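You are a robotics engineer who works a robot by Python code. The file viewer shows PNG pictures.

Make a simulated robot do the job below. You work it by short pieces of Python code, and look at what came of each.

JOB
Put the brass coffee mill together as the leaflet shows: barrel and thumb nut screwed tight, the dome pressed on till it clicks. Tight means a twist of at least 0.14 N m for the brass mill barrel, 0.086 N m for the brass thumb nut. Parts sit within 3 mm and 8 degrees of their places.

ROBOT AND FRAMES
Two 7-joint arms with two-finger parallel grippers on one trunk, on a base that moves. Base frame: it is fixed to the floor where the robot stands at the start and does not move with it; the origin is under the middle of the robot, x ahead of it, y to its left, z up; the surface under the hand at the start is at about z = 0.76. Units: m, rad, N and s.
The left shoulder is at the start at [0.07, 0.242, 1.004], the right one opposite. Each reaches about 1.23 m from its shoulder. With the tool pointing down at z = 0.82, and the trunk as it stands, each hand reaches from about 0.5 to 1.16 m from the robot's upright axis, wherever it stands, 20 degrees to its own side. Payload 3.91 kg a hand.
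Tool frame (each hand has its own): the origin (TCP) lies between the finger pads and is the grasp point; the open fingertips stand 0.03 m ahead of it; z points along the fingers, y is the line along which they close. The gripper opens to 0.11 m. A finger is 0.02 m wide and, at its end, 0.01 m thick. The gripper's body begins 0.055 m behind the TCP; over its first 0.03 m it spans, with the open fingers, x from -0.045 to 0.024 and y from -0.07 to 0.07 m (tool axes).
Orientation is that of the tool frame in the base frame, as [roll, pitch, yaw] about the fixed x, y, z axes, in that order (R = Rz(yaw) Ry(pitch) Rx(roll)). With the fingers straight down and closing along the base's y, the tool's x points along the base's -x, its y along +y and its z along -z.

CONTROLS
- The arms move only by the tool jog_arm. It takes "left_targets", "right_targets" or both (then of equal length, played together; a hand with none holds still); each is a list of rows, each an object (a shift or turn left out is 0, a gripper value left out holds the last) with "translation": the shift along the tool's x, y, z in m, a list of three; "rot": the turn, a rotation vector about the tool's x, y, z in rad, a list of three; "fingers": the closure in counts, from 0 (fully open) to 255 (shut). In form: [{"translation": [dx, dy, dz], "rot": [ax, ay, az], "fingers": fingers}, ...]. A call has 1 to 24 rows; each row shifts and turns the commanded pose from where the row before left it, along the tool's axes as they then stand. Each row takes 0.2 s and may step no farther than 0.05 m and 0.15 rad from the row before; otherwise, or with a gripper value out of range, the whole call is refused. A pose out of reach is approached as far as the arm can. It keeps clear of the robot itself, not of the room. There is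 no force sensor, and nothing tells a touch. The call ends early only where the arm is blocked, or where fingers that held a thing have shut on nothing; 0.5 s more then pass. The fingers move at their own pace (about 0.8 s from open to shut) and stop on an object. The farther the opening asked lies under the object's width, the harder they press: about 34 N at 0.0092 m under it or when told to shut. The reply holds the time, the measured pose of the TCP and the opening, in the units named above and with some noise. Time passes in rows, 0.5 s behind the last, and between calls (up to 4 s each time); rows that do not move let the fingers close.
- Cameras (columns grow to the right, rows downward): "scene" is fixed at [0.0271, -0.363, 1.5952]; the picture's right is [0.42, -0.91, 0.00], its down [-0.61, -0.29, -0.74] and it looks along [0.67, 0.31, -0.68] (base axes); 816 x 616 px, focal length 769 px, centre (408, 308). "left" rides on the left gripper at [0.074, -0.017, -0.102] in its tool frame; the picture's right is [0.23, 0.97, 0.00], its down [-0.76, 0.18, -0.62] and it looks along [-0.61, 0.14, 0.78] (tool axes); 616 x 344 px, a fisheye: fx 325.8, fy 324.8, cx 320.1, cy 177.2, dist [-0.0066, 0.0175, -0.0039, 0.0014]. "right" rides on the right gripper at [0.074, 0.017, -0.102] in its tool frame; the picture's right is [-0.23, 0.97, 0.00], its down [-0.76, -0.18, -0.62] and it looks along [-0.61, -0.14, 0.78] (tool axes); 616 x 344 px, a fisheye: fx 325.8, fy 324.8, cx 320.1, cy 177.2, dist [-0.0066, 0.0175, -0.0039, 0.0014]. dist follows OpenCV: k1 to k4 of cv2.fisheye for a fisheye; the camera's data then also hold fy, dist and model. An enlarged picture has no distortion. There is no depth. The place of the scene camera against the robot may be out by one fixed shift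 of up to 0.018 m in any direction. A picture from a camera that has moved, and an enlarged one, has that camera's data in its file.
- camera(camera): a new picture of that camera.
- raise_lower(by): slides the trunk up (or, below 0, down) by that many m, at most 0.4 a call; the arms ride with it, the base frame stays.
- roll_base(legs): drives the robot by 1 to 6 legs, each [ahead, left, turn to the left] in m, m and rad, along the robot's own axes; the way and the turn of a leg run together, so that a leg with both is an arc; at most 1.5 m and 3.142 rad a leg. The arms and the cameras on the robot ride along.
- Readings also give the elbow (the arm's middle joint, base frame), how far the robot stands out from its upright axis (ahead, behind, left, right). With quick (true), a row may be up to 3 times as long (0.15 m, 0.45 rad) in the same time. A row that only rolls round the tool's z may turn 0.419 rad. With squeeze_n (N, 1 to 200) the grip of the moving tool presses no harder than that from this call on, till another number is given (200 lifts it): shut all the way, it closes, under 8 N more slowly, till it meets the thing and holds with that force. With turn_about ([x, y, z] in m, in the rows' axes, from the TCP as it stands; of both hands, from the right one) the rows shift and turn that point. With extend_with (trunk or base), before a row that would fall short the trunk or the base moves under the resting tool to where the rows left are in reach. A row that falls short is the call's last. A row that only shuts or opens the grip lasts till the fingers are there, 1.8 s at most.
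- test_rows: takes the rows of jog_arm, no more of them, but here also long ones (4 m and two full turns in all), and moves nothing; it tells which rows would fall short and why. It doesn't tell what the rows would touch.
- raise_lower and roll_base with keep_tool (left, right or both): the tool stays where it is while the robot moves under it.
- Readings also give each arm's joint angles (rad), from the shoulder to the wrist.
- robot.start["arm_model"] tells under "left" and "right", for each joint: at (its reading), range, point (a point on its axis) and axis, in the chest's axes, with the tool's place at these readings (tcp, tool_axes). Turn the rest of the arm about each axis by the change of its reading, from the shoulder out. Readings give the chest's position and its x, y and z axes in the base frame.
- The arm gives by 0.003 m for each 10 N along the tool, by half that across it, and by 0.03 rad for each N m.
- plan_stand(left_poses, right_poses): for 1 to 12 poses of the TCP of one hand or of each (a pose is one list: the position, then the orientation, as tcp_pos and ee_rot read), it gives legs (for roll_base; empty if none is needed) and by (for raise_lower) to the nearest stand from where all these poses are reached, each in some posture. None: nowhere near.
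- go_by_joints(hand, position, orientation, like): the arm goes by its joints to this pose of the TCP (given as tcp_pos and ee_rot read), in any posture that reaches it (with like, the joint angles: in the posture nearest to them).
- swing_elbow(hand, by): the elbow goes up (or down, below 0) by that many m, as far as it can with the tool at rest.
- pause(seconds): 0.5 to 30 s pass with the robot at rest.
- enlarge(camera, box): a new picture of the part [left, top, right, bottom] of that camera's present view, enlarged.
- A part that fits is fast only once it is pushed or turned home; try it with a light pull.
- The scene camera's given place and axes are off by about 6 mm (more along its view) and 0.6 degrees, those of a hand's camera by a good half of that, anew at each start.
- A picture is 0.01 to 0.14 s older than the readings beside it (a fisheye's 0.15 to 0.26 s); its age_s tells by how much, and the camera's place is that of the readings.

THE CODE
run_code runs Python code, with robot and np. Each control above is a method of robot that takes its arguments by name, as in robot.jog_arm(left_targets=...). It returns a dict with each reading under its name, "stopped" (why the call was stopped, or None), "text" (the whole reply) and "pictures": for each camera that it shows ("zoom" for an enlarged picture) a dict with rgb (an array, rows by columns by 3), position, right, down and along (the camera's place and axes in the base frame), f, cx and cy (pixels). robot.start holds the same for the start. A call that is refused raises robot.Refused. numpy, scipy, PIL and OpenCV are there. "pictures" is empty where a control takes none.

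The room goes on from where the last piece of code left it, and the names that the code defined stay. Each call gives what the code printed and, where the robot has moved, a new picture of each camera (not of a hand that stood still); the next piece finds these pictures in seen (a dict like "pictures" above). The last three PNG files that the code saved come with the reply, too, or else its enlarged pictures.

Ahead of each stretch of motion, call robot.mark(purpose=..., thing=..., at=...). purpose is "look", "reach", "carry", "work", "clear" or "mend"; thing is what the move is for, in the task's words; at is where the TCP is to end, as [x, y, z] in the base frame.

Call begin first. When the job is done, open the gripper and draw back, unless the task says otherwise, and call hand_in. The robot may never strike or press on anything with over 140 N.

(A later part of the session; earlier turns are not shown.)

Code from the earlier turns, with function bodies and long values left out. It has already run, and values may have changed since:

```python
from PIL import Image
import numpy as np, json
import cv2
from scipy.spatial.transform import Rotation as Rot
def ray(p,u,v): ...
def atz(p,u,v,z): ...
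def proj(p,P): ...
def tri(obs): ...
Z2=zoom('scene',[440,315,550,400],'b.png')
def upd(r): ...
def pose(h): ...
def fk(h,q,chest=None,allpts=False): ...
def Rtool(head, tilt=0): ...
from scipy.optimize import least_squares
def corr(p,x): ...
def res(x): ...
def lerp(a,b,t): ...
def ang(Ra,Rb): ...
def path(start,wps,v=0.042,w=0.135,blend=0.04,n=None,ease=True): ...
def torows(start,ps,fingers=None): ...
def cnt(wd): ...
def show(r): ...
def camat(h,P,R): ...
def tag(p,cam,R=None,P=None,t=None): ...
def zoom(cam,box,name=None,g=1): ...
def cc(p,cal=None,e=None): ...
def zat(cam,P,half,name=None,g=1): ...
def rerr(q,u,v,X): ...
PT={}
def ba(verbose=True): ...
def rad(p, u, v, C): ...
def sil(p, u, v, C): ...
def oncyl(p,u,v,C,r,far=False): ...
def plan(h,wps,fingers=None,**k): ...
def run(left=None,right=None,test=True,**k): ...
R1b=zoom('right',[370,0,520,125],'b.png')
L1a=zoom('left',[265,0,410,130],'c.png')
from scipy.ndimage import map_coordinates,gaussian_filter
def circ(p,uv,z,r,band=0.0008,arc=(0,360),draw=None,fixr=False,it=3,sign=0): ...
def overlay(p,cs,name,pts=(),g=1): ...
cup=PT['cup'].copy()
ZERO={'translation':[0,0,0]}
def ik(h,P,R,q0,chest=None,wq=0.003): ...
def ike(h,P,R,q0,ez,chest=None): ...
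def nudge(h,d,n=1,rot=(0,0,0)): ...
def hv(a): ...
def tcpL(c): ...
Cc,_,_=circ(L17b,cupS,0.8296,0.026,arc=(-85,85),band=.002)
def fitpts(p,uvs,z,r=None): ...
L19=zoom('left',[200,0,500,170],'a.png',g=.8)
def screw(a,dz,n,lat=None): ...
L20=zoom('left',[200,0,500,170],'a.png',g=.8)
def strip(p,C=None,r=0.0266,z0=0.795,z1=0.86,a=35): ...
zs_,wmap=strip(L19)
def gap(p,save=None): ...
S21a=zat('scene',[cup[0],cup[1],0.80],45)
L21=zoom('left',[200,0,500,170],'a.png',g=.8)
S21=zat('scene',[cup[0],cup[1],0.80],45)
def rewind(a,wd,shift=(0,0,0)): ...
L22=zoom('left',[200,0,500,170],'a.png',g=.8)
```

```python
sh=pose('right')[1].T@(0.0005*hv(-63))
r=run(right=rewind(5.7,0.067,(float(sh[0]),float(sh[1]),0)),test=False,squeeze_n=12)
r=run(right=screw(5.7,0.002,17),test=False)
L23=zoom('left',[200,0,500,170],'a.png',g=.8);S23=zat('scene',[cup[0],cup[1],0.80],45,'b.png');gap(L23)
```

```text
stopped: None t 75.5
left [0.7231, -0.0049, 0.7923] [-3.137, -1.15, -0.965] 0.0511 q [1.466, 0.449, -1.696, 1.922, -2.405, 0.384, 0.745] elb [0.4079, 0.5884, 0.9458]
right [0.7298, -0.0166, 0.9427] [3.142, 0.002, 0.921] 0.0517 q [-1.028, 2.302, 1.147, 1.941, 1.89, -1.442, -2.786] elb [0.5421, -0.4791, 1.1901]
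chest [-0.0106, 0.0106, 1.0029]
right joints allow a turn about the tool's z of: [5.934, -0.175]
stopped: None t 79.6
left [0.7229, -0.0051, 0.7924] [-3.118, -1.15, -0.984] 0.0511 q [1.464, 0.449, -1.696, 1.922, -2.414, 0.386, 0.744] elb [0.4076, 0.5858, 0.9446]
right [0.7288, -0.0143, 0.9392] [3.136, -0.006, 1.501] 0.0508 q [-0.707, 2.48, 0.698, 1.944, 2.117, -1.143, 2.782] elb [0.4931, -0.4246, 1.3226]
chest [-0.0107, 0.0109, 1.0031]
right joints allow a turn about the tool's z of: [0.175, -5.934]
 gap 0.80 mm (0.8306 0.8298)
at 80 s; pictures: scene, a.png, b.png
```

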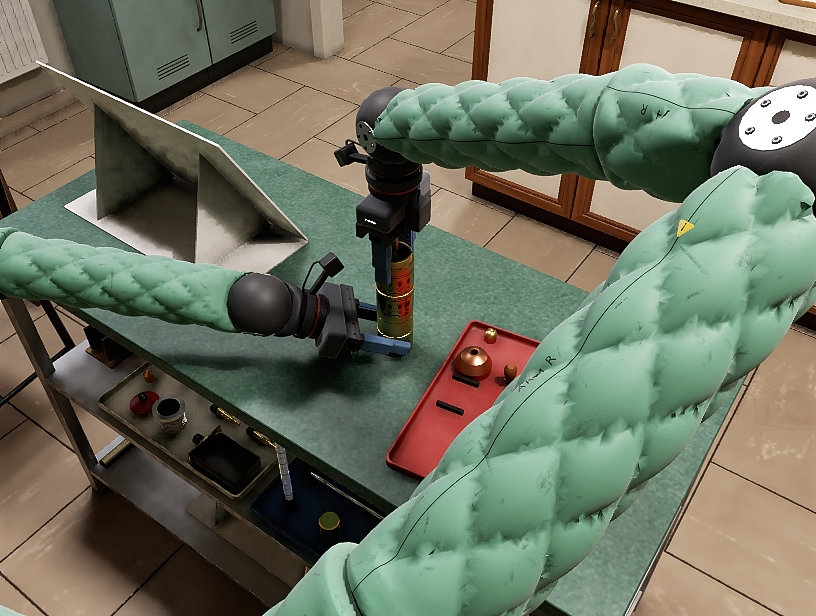

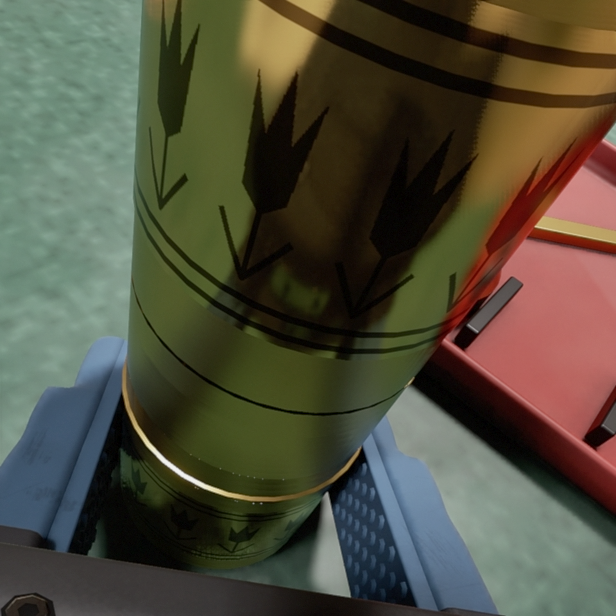

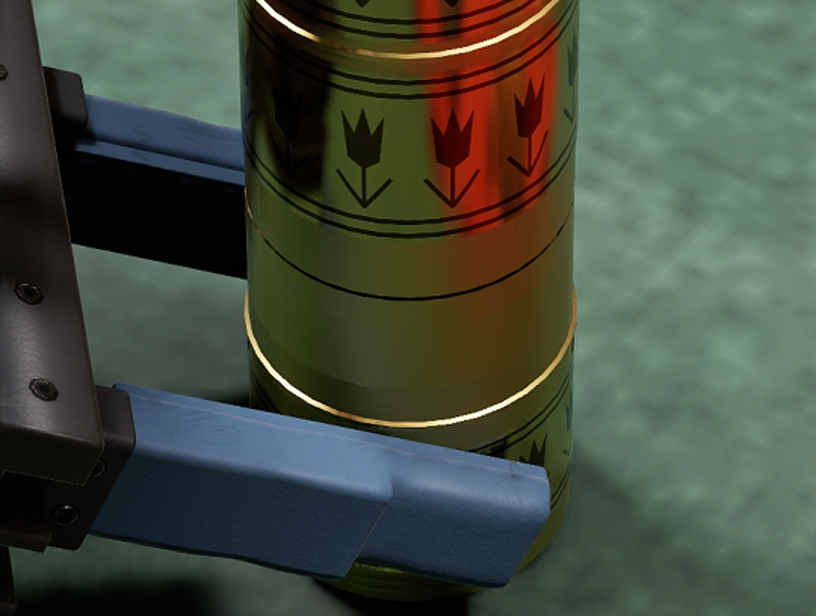

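```python
def phase(p):
    im=cv2.remap(p['rgb'],wmapT[...,0]-.5,wmapT[...,1]-.5,cv2.INTER_LINEAR);return im
zsT,wmapT=strip(L19,z0=0.825,z1=0.865,a=50)
Image.fromarray((255*(np.vstack([cv2.resize(phase(p),(1000,300)) for p in(L21,L22,L23)])/255.)**.6).astype('uint8')).save('a.png')
def ortho(p,z,x0=0.66,x1=0.83,y0=-0.26,y1=-0.085,s=0.0002):
    xs_=np.arange(x1,x0,-s);ys_=np.arange(y1,y0,-s);X,Y=np.meshgrid(xs_,ys_,indexing='ij')
    w=proj(cc(p),np.c_[X.ravel(),Y.ravel(),np.full(X.size,z)]).reshape(*X.shape,2).astype('float32');return cv2.remap(p['rgb'],w[...,0]-.5,w[...,1]-.5,cv2.INTER_LINEAR)
print('bar',tri([(cc(Z2),296,487),(cc(R1b),167,324)]),tri([(cc(Z2),285,505),(cc(R1b),180,315)]),tri([(cc(Z2),110,422),(cc(R1b),223,409)]),tri([(cc(Z2),99,439),(cc(R1b),236,401)]))
for z in(0.769,0.772,0.775):
    print(z,[atz(cc(Z2),*uv,z) for uv in[(100,238),(30,355)]],[atz(cc(R1b),*uv,z) for uv in[(600,222),(400,355)]])
Image.fromarray((255*(ortho(R1b,0.772)/255.)**.6).astype('uint8')).save('b.png');Image.fromarray((255*(ortho(L1a,0.772)/255.)**.6).astype('uint8')).save('c.png')
```

```text
bar (array([ 0.7078, -0.158 ,  0.7719]), [0.0001, 0.0001]) (array([ 0.7031, -0.1575,  0.7715]), [0.0, 0.0]) (array([ 0.7087, -0.1186,  0.7706]), [0.0001, 0.0001]) (array([ 0.7038, -0.1182,  0.7705]), [0.0001, 0.0001])
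0.769 [array([ 0.7549, -0.0965,  0.769 ]), array([ 0.7194, -0.0967,  0.769 ])] [array([ 0.5913, -0.0909,  0.769 ]), array([ 0.6547, -0.0936,  0.769 ])]
0.772 [array([ 0.7522, -0.0975,  0.772 ]), array([ 0.7169, -0.0977,  0.772 ])] [array([ 0.5924, -0.0928,  0.772 ]), array([ 0.6552, -0.0954,  0.772 ])]
0.775 [array([ 0.7495, -0.0985,  0.775 ]), array([ 0.7143, -0.0987,  0.775 ])] [array([ 0.5935, -0.0946,  0.775 ]), array([ 0.6558, -0.0972,  0.775 ])]
at 80 s; pictures: a.png, b.png, c.png
```

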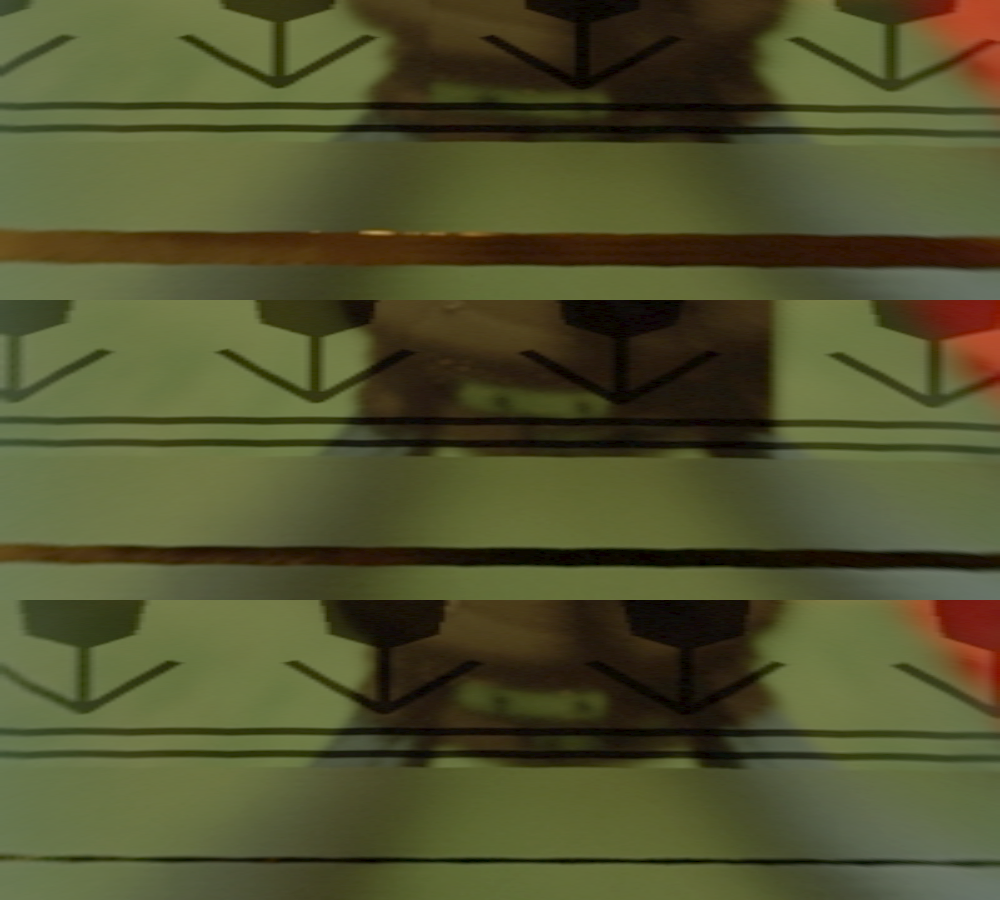

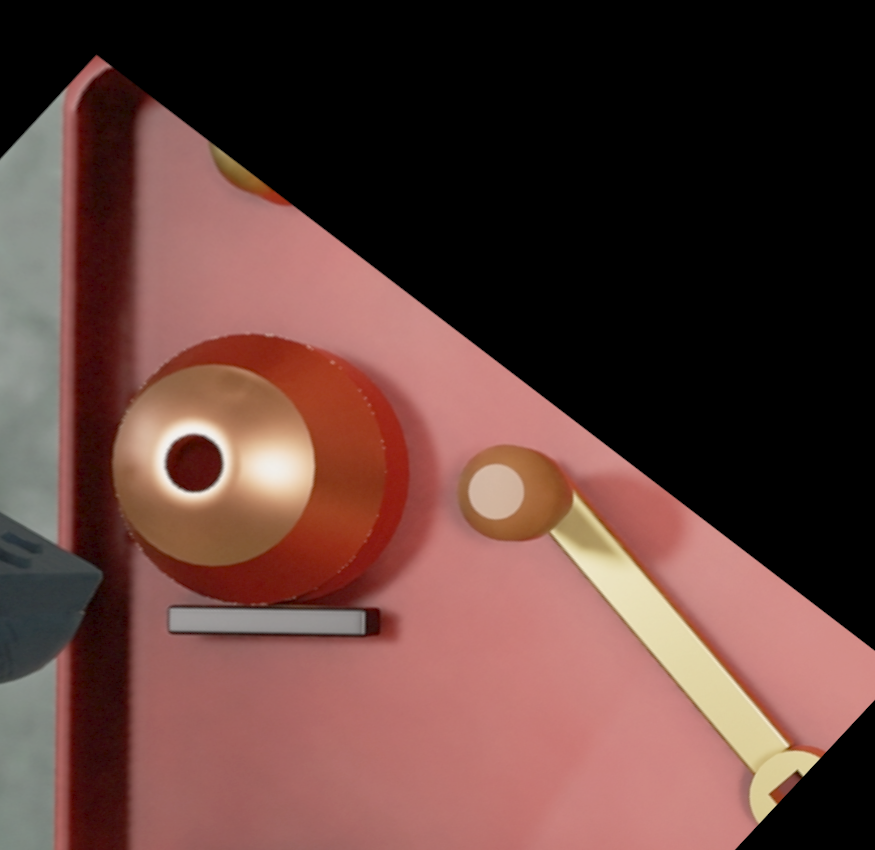

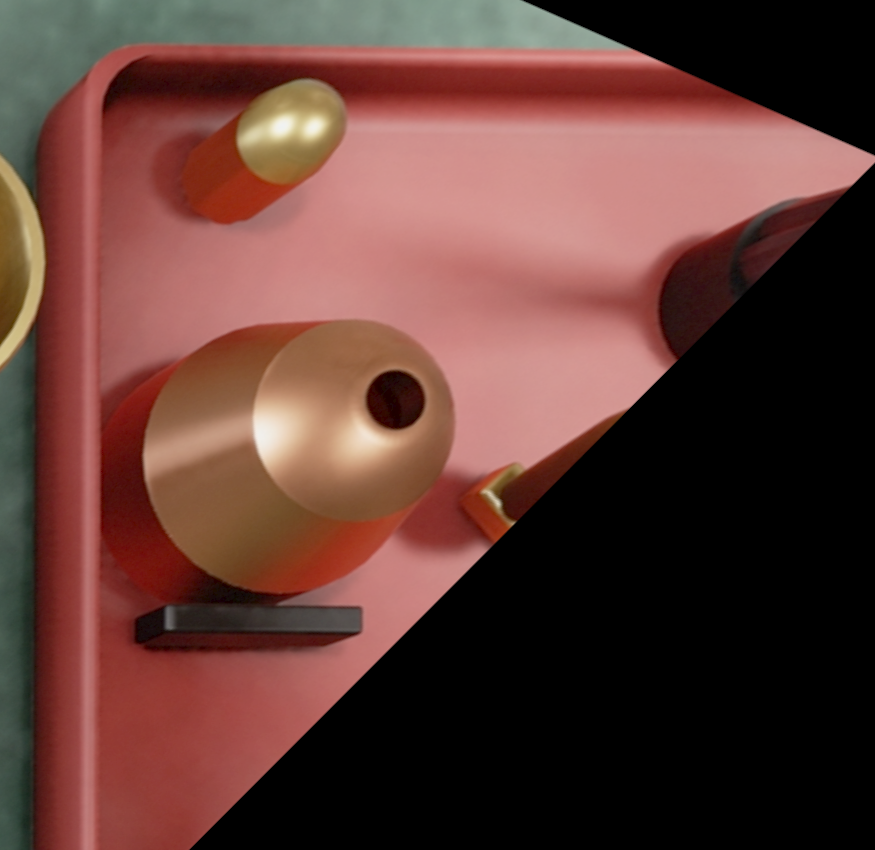

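```python
r=run(right=rewind(4.6,0.067),test=False)
L24=zoom('left',[200,0,500,170]);B24=zoom('left',[440,10,560,160])
r=run(right=screw(0.7,0.0002,4)+[ZERO],test=False)
L25=zoom('left',[200,0,500,170]);B25=zoom('left',[440,10,560,160],'b.png')
def strips(ps,name='a.png'): Image.fromarray((255*(np.vstack([cv2.resize(phase(p),(1000,300)) for p in ps])/255.)**.6).astype('uint8')).save(name)
strips((L23,L24,L25))
def shift(a,b):
    f=lambda p:cv2.cvtColor(p['rgb'],cv2.COLOR_RGB2GRAY).astype('float32')
    M=np.eye(2,3,dtype='float32');cv2.findTransformECC(f(a),f(b),M,cv2.MOTION_TRANSLATION,(3,100,1e-6),None,5);return M[:,2]/a['f']
print(shift(B24,B25))
```

```text
stopped: None t 84.3
left [0.7232, -0.0052, 0.7923] [-3.133, -1.149, -0.968] 0.0511 q [1.464, 0.447, -1.696, 1.922, -2.409, 0.384, 0.745] elb [0.4076, 0.5858, 0.9446]
right [0.7301, -0.0146, 0.9413] [-3.137, -0.002, -0.173] 0.0514 q [-1.038, 2.299, 1.159, 1.944, 1.883, -1.442, -1.688] elb [0.54, -0.4866, 1.1884]
chest [-0.0107, 0.0107, 1.0033]
right joints allow a turn about the tool's z of: [4.887, -1.222]
stopped: None t 85.7
left [0.7225, -0.0035, 0.7919] [-3.12, -1.142, -0.982] 0.0511 q [1.47, 0.445, -1.7, 1.922, -2.407, 0.389, 0.744] elb [0.411, 0.5884, 0.951]
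right [0.7306, -0.0151, 0.941] [-3.132, 0.001, -0.877] 0.0514 q [-0.878, 2.36, 0.944, 1.944, 1.974, -1.311, -1.033] elb [0.5211, -0.4658, 1.2466]
chest [-0.0109, 0.0106, 1.0033]
right joints allow a turn about the tool's z of: [4.189, -1.92]
[ 0.0024 -0.0032]
at 86 s; pictures: scene, right, b.png, a.png
```

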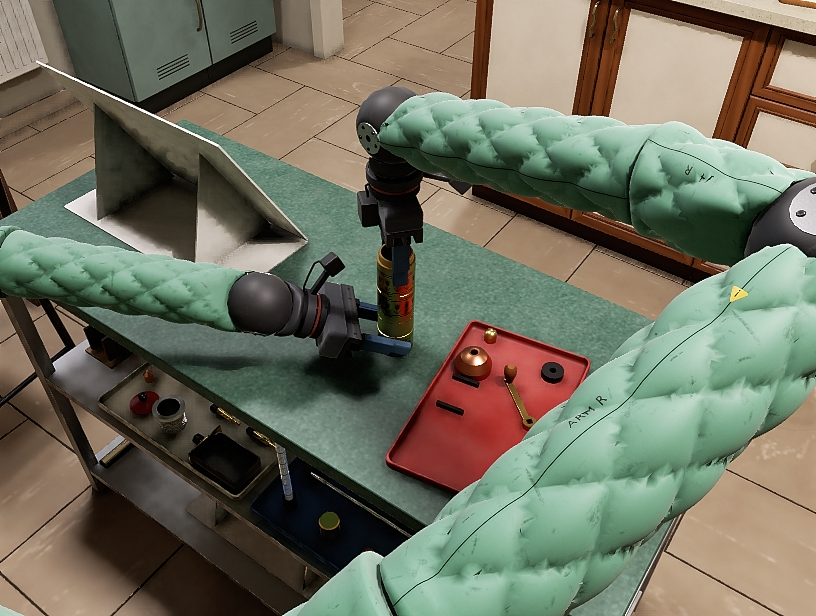

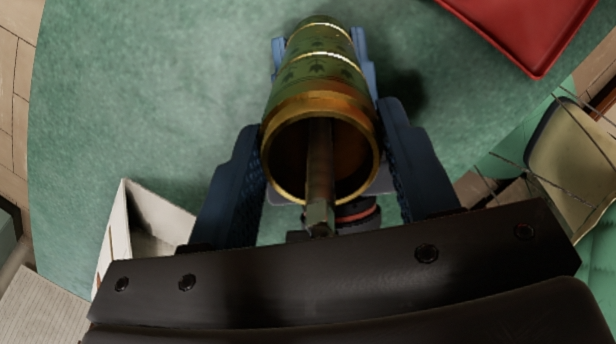

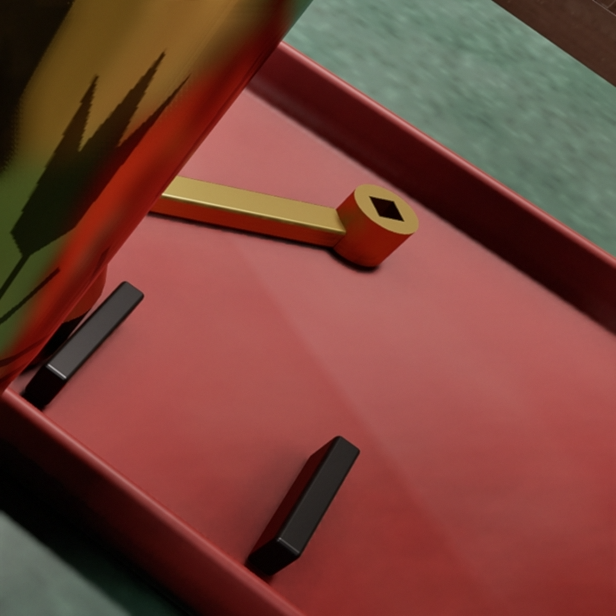

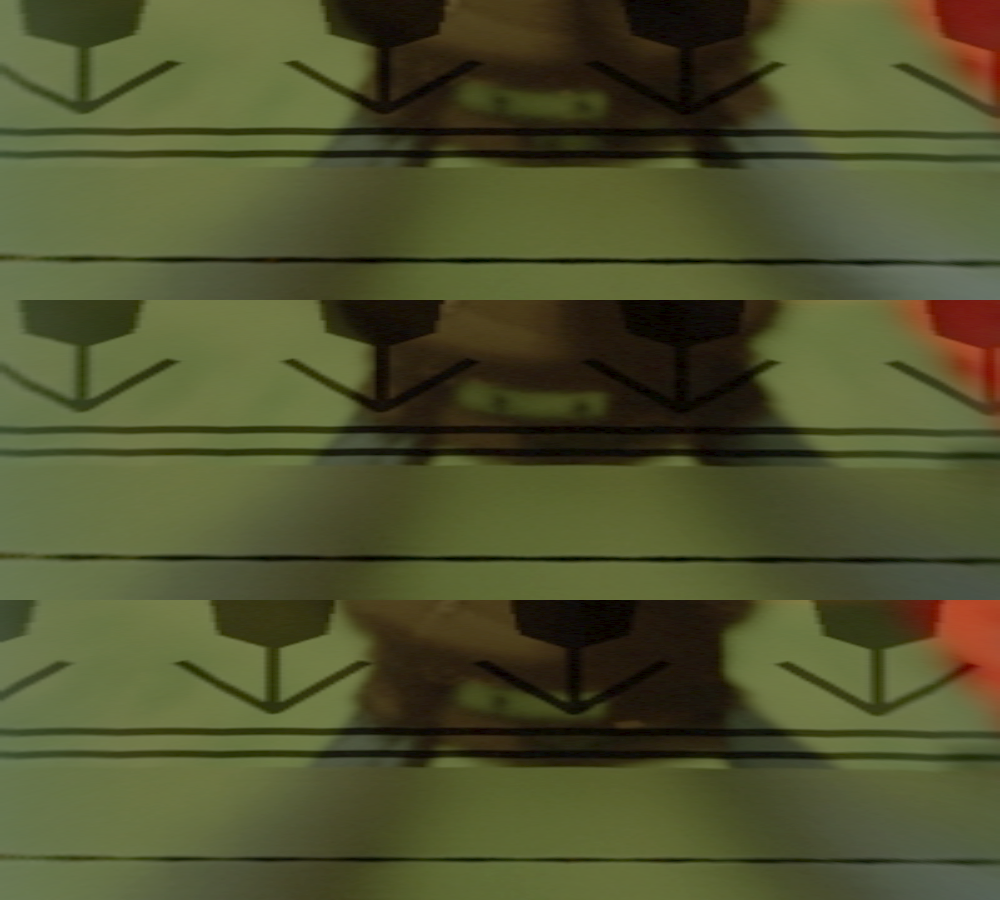

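```python
Rr0=zoom('right',[240,0,410,140])
r=run(right=screw(1.2,0.0003,6)+[ZERO],test=False)
L26=zoom('left',[200,0,500,170]);B26=zoom('left',[440,10,560,160]);Rr1=zoom('right',[240,0,410,140])
strips((L24,L25,L26));print(shift(B24,B26))
Image.fromarray(np.hstack([Rr0['rgb'],Rr1['rgb']])).save('b.png')
```

```text
stopped: None t 87.6
left [0.7223, -0.003, 0.7915] [-3.129, -1.154, -0.979] 0.0511 q [1.463, 0.449, -1.696, 1.92, -2.412, 0.375, 0.742] elb [0.4079, 0.5867, 0.9453]
right [0.7299, -0.0161, 0.9403] [-3.14, 0.005, -2.071] 0.0518 q [-0.764, 2.431, 0.784, 1.944, 2.061, -1.204, 0.108] elb [0.507, -0.4422, 1.2962]
chest [-0.011, 0.0101, 1.0039]
right joints allow a turn about the tool's z of: [2.967, -3.142]
[-0.0045  0.0003]
at 88 s; pictures: scene, right, a.png, b.png
```

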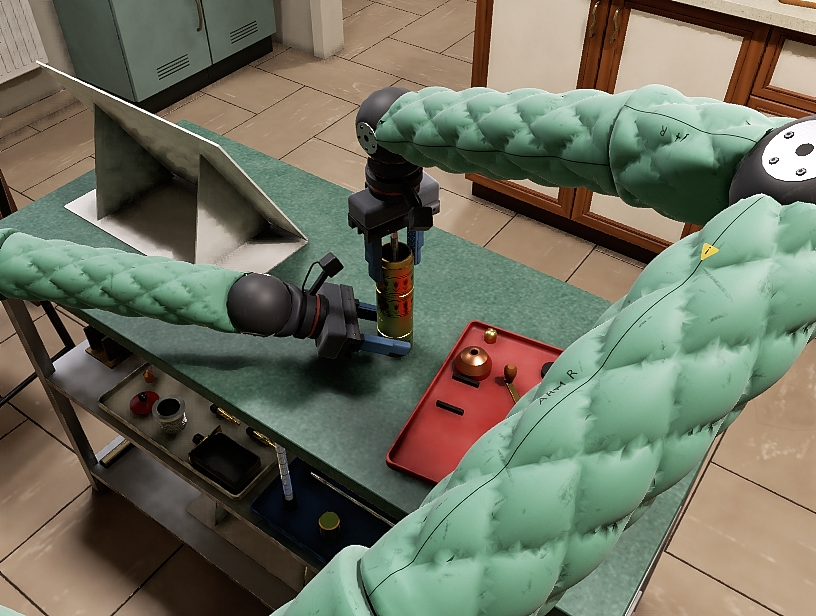

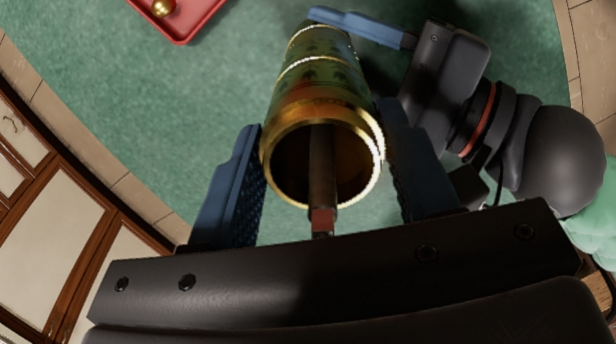

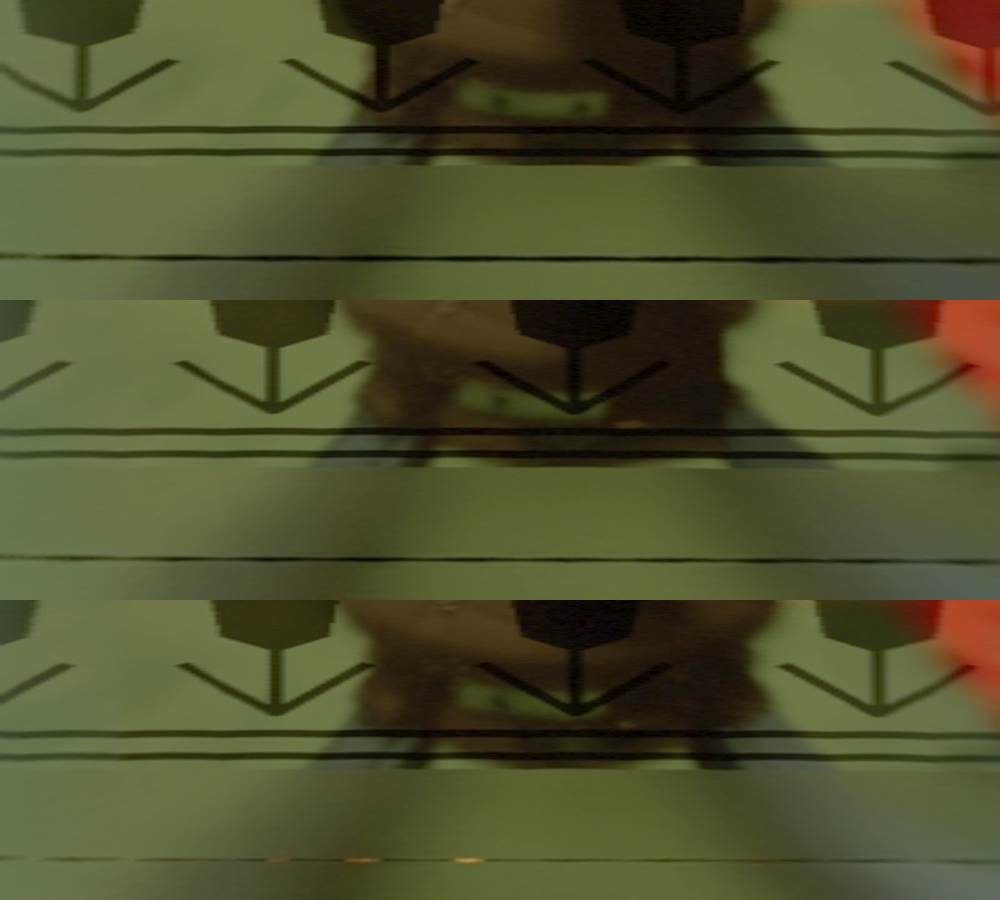

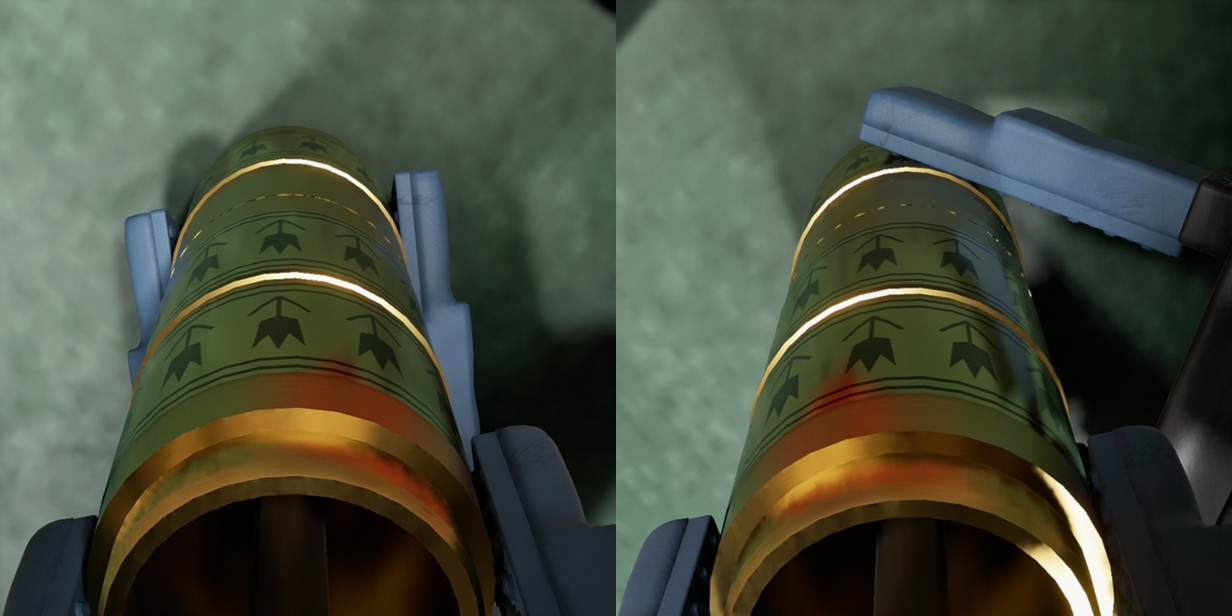

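```python
r=run(right=[{'fingers':255}]+screw(0.24,0,3)+[ZERO],test=False,squeeze_n=22)
L27=zoom('left',[200,0,500,170]);B27=zoom('left',[440,10,560,160]);Rr2=zoom('right',[240,0,410,140])
strips((L25,L26,L27));print(shift(B24,B27))
Image.fromarray(np.hstack([Rr1['rgb'],Rr2['rgb']])).save('b.png');S27=zat('scene',[cup[0],cup[1],0.80],45,'c.png')
```

```text
stopped: None t 88.7
left [0.7237, -0.003, 0.7929] [-3.128, -1.154, -0.976] 0.0511 q [1.463, 0.449, -1.696, 1.92, -2.412, 0.377, 0.744] elb [0.4079, 0.5867, 0.9453]
right [0.7297, -0.0157, 0.9406] [-3.139, 0.001, -2.313] 0.0513 q [-0.784, 2.421, 0.81, 1.943, 2.046, -1.227, 0.36] elb [0.5084, -0.4447, 1.2892]
chest [-0.0111, 0.0102, 1.0038]
right joints allow a turn about the tool's z of: [2.618, -3.316]
[-0.0035 -0.0008]
at 89 s; pictures: scene, right, a.png, b.png, c.png
```

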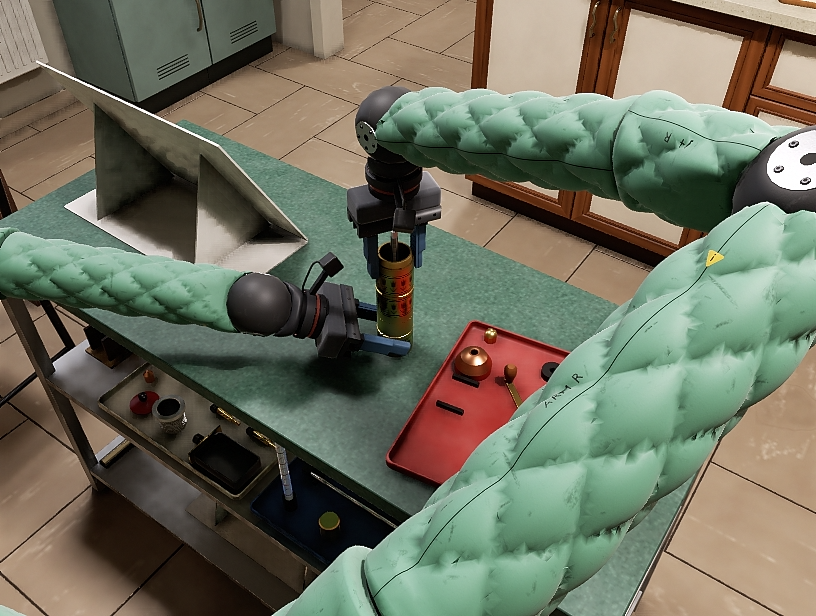

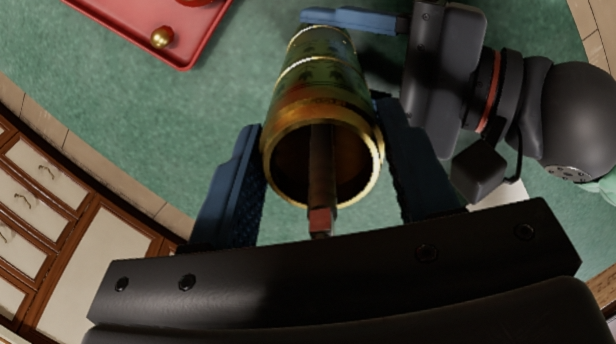

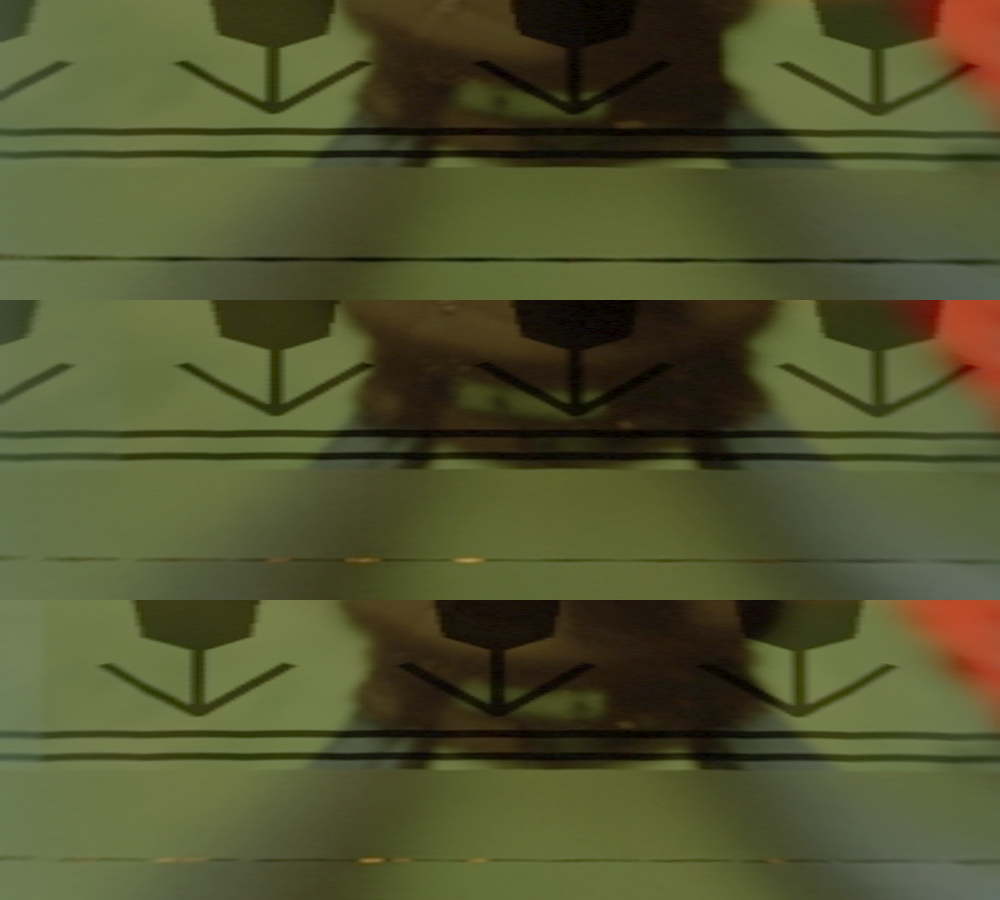

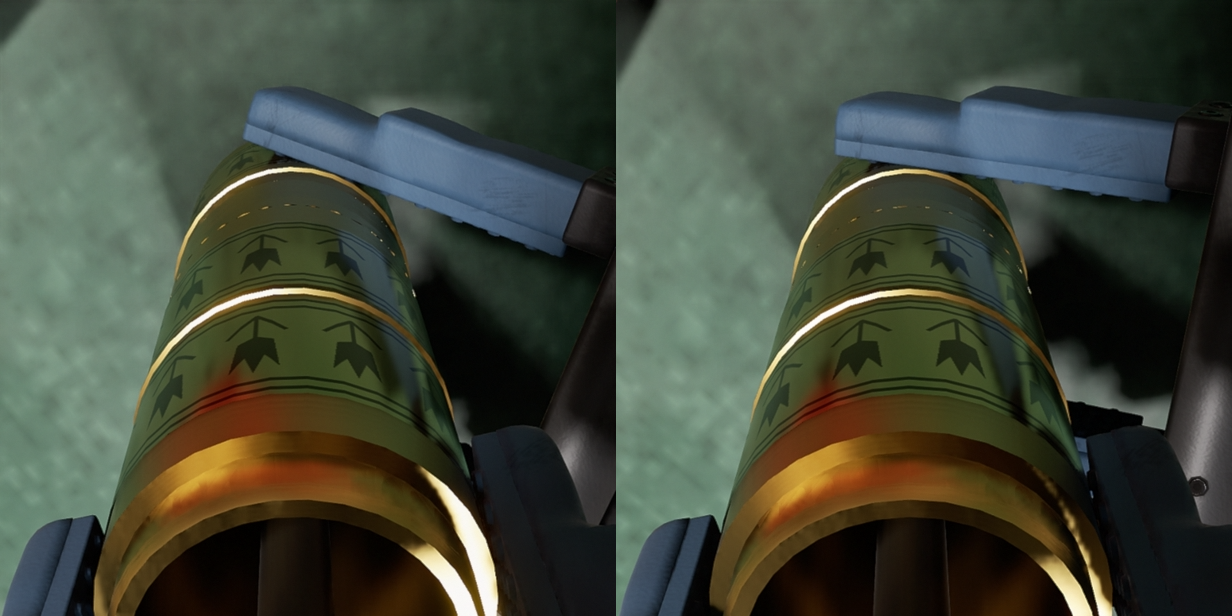

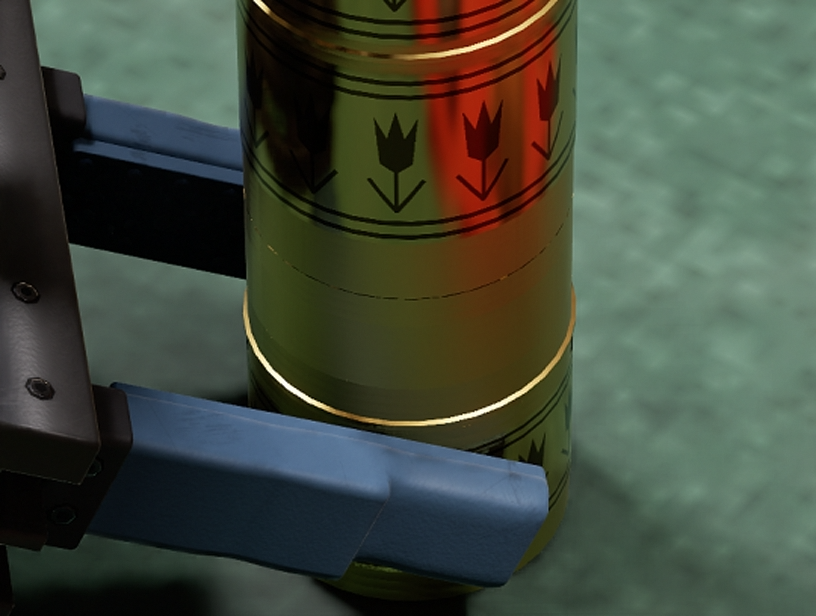

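```python
r=run(right=[{'fingers':255}]+screw(0.24,0,3),test=False,squeeze_n=200)
B28=zoom('left',[440,10,560,160]);L28=zoom('left',[200,0,500,170]);Rr3=zoom('right',[240,0,410,140])
strips((L26,L27,L28));print(shift(B24,B28))
Image.fromarray(np.hstack([Rr2['rgb'],Rr3['rgb']])).save('b.png');S28=zat('scene',[cup[0],cup[1],0.80],45,'c.png')
```

```text
stopped: None t 90.0
left [0.7234, -0.0033, 0.7929] [-3.139, -1.154, -0.979] 0.0511 q [1.475, 0.449, -1.71, 1.916, -2.393, 0.358, 0.733] elb [0.4103, 0.5905, 0.9533]
right [0.7284, -0.0155, 0.9408] [-3.138, 0.002, -2.54] 0.0513 q [-0.766, 2.433, 0.784, 1.946, 2.059, -1.21, 0.579] elb [0.506, -0.4446, 1.2954]
chest [-0.0112, 0.0101, 1.0041]
right joints allow a turn about the tool's z of: [2.443, -3.665]
[-0.0021 -0.0015]
at 90 s; pictures: scene, right, a.png, b.png, c.png
```

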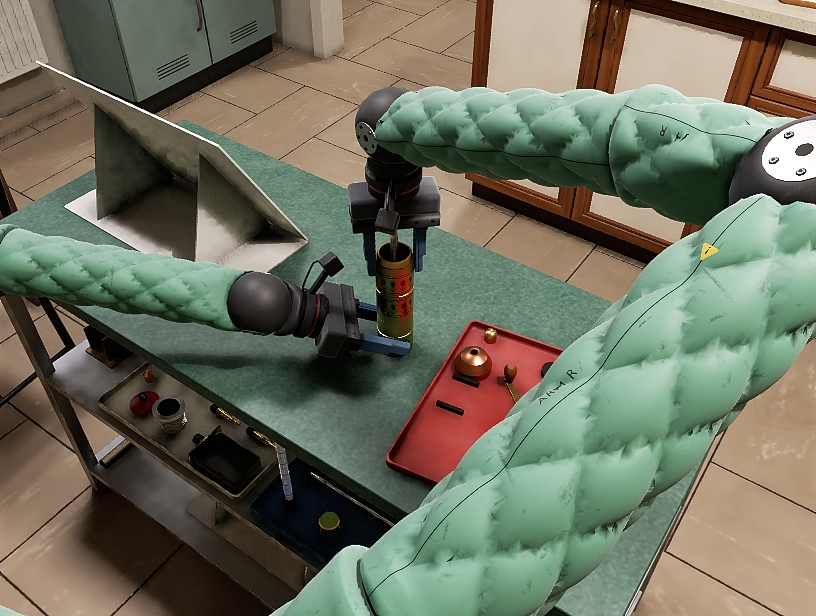

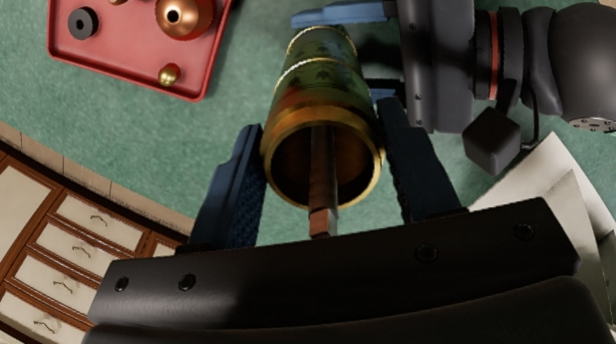

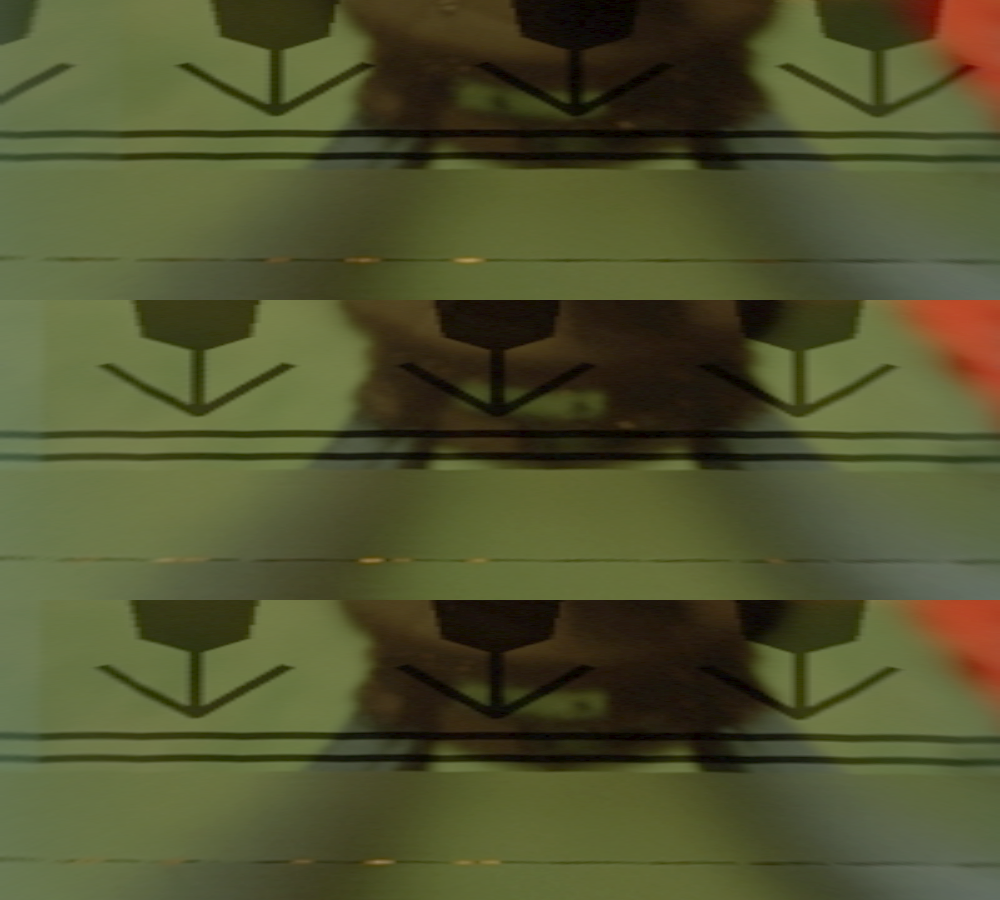

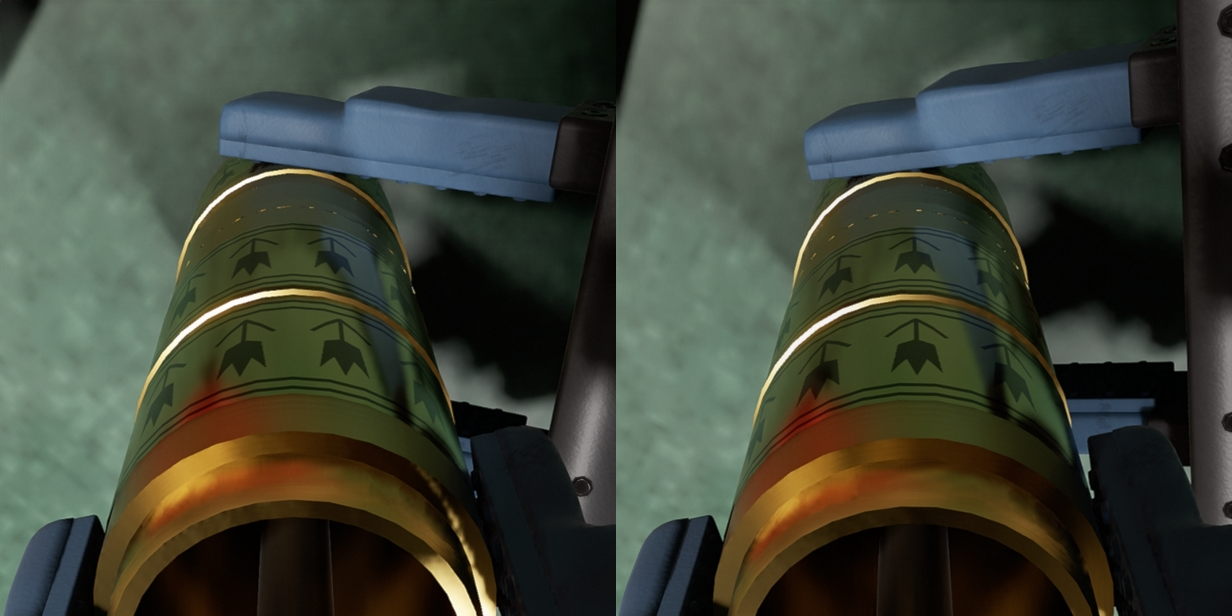

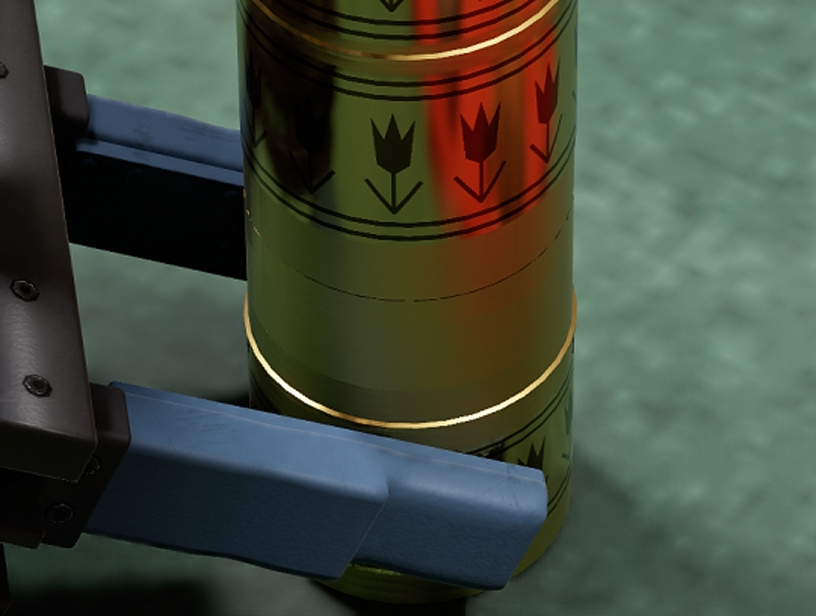

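```python
dome=PT['dome'].copy();dR=np.array([-0.002,-0.0003,0])
Rd=Rtool(-41);gD=dome+dR+0.005*hv(-41);gD[2]=0.797
P_,R_=pose('right')
robot.mark(purpose='clear',thing='brass mill barrel',at=[P_[0],P_[1],1.04])
r=run(right=[{'fingers':cnt(0.07)}],test=False)
robot.mark(purpose='reach',thing='dome',at=gD.tolist())
P_,R_=pose('right')
r=run(right=plan('right',[([P_[0],P_[1],1.045],Rtool(-105)),([gD[0],gD[1],1.03],Rtool(-62)),([gD[0],gD[1],0.93],Rd),([gD[0],gD[1],0.835],Rd)],blend=[.025,.05,.02],fingers={-6:cnt(0.06)},w=0.145)+[ZERO])
R29=zoom('right',[215,20,435,200],'a.png',g=.7);S29=zat('scene',dome,70,'c.png',g=.8)
```

```text
stopped: None t 90.5
left [0.7239, -0.0031, 0.7929] [3.141, -1.151, -0.961] 0.0511 q [1.463, 0.449, -1.696, 1.92, -2.407, 0.382, 0.747] elb [0.4108, 0.5873, 0.9478]
right [0.7284, -0.0153, 0.9411] [-3.139, 0.001, -2.553] 0.0693 q [-0.764, 2.435, 0.782, 1.946, 2.063, -1.208, 0.59] elb [0.4988, -0.4419, 1.2957]
chest [-0.0112, 0.0102, 1.0041]
right joints allow a turn about the tool's z of: [2.443, -3.665]
stopped: None t 94.2
left [0.7239, -0.0032, 0.7929] [-3.138, -1.152, -0.963] 0.0511 q [1.463, 0.449, -1.696, 1.92, -2.407, 0.38, 0.745] elb [0.4115, 0.5866, 0.9472]
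right [0.7379, -0.1394, 0.8322] [3.139, -0.002, -0.717] 0.0595 q [-0.894, 2.171, 0.768, 2.011, 1.812, -1.23, -1.304] elb [0.488, -0.5498, 1.1896]
chest [-0.0109, 0.0092, 1.0052]
right joints allow a turn about the tool's z of: [4.538, -1.571]
at 94 s; pictures: scene, right, a.png, c.png
```

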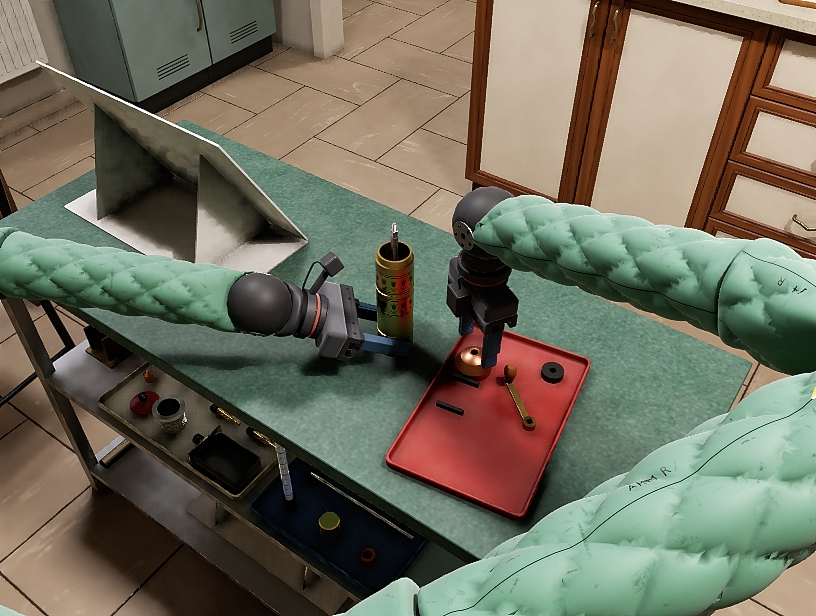

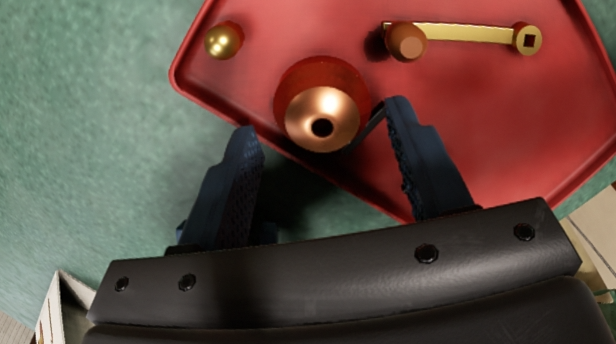

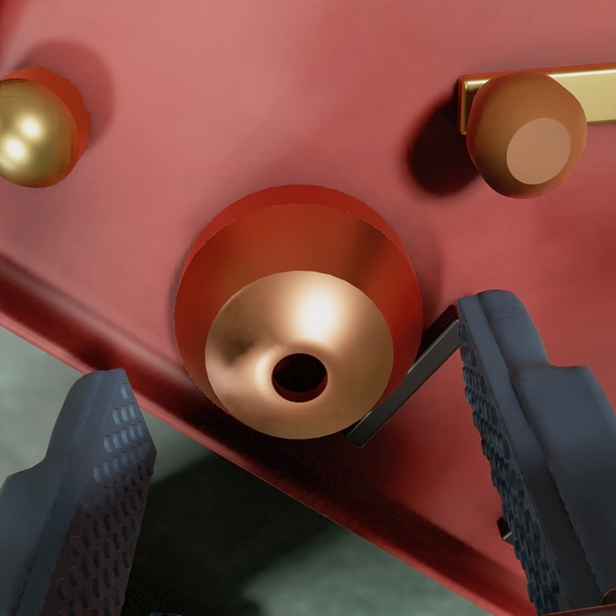

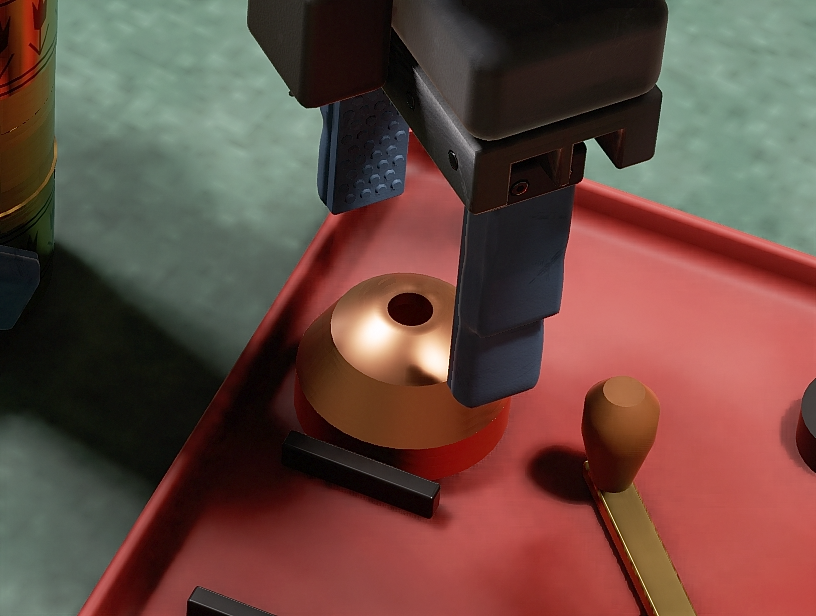

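```python
def locate(h,obs,kn=()):
    P_,R_=pose(h)
    def f(x):
        out=[];dRm=Rot.from_rotvec(x[3:]).as_matrix()
        for X,p,u,v in obs:
            q=cc(p);q=corr(q,np.r_[x[:3]+(dRm-np.eye(3))@(q['position']-P_),x[3:]]);out+=list(rerr(q,u,v,X)[0]/0.0002)
        for Xt,p,u,v in kn: out+=list(rerr(cc(p),u,v,P_+x[:3]+dRm@R_@np.array(Xt))[0]/0.0005)
        return np.r_[out,x[:3]/0.003,x[3:]/0.004]
    s=least_squares(f,np.zeros(6),x_scale=1e-3);print('hand offset',(s.x*1e3).round(1),'res',s.fun[:-6].round(1));return P_+s.x[:3],Rot.from_rotvec(s.x[3:]).as_matrix()@R_
R29b=zoom('right',[495,10,565,75],'b.png')
_,_,w1=circ(R29,(299.5,378),dome[2],0.0055,sign=1);_,_,w2=circ(R29,(539,151),PT['knob'][2],0.005,sign=-1);_,_,w3=circ(R29b,PT['hub']+dR,PT['hub'][2],0.009,band=.002,sign=-1,draw='b.png')
Pt,Rt=locate('right',[(dome,R29,*w1),(PT['knob'],R29,*w2),(PT['hub'],R29b,*w3)],[([0.0097,-0.0305,0.0297],S29,405,192),([-0.0097,-0.0305,0.0297],S29,333,214)])
print(Pt,Rt.T@(dome-Pt))
def foot(Pt,Rt,w,im,x1=0.83,y1=-0.085,s=0.0002):
    im=im.copy()
    for sy in(-1,1):
        c=[Pt+Rt@[a,sy*(w/2+b),0.03] for a,b in[(-.01,0),(.01,0),(.01,.01),(-.01,.01)]]
        cv2.polylines(im,[np.array([[(y1-X[1])/s,(x1-X[0])/s] for X in c]).astype('int32')],True,(0,255,255),1)
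    cv2.line(im,(int((y1+0.103)/s),0),(int((y1+0.103)/s),800),(0,255,0),1)
    return im
Image.fromarray(foot(dome+0.005*hv(-41),Rt,0.0595,(255*(ortho(R1b,0.772)/255.)**.6).astype('uint8'))).save('a.png')
```

```text
circ [ 0.7342 -0.1351  0.7962] r 0.0055 px [299.7 378.4] med 0.02 mm
 circ [ 0.7288 -0.1918  0.7991] r 0.0050 px [538.6 152. ] med 0.02 mm
 circ [ 0.6697 -0.2457  0.7732] r 0.0092 px [303.4 294.3] med 0.61 mm
hand offset [  1.7  -1.1  -1.6  10.7   0.3 -10.7] res [-1.5  0.7 -1.6  4.5  1.7 -2.6 -2.7 -2.7 -3.2 -2.2]
[ 0.7396 -0.1405  0.8306] [-0.0048 -0.0004  0.0344]
at 94 s; pictures: b.png, a.png
```

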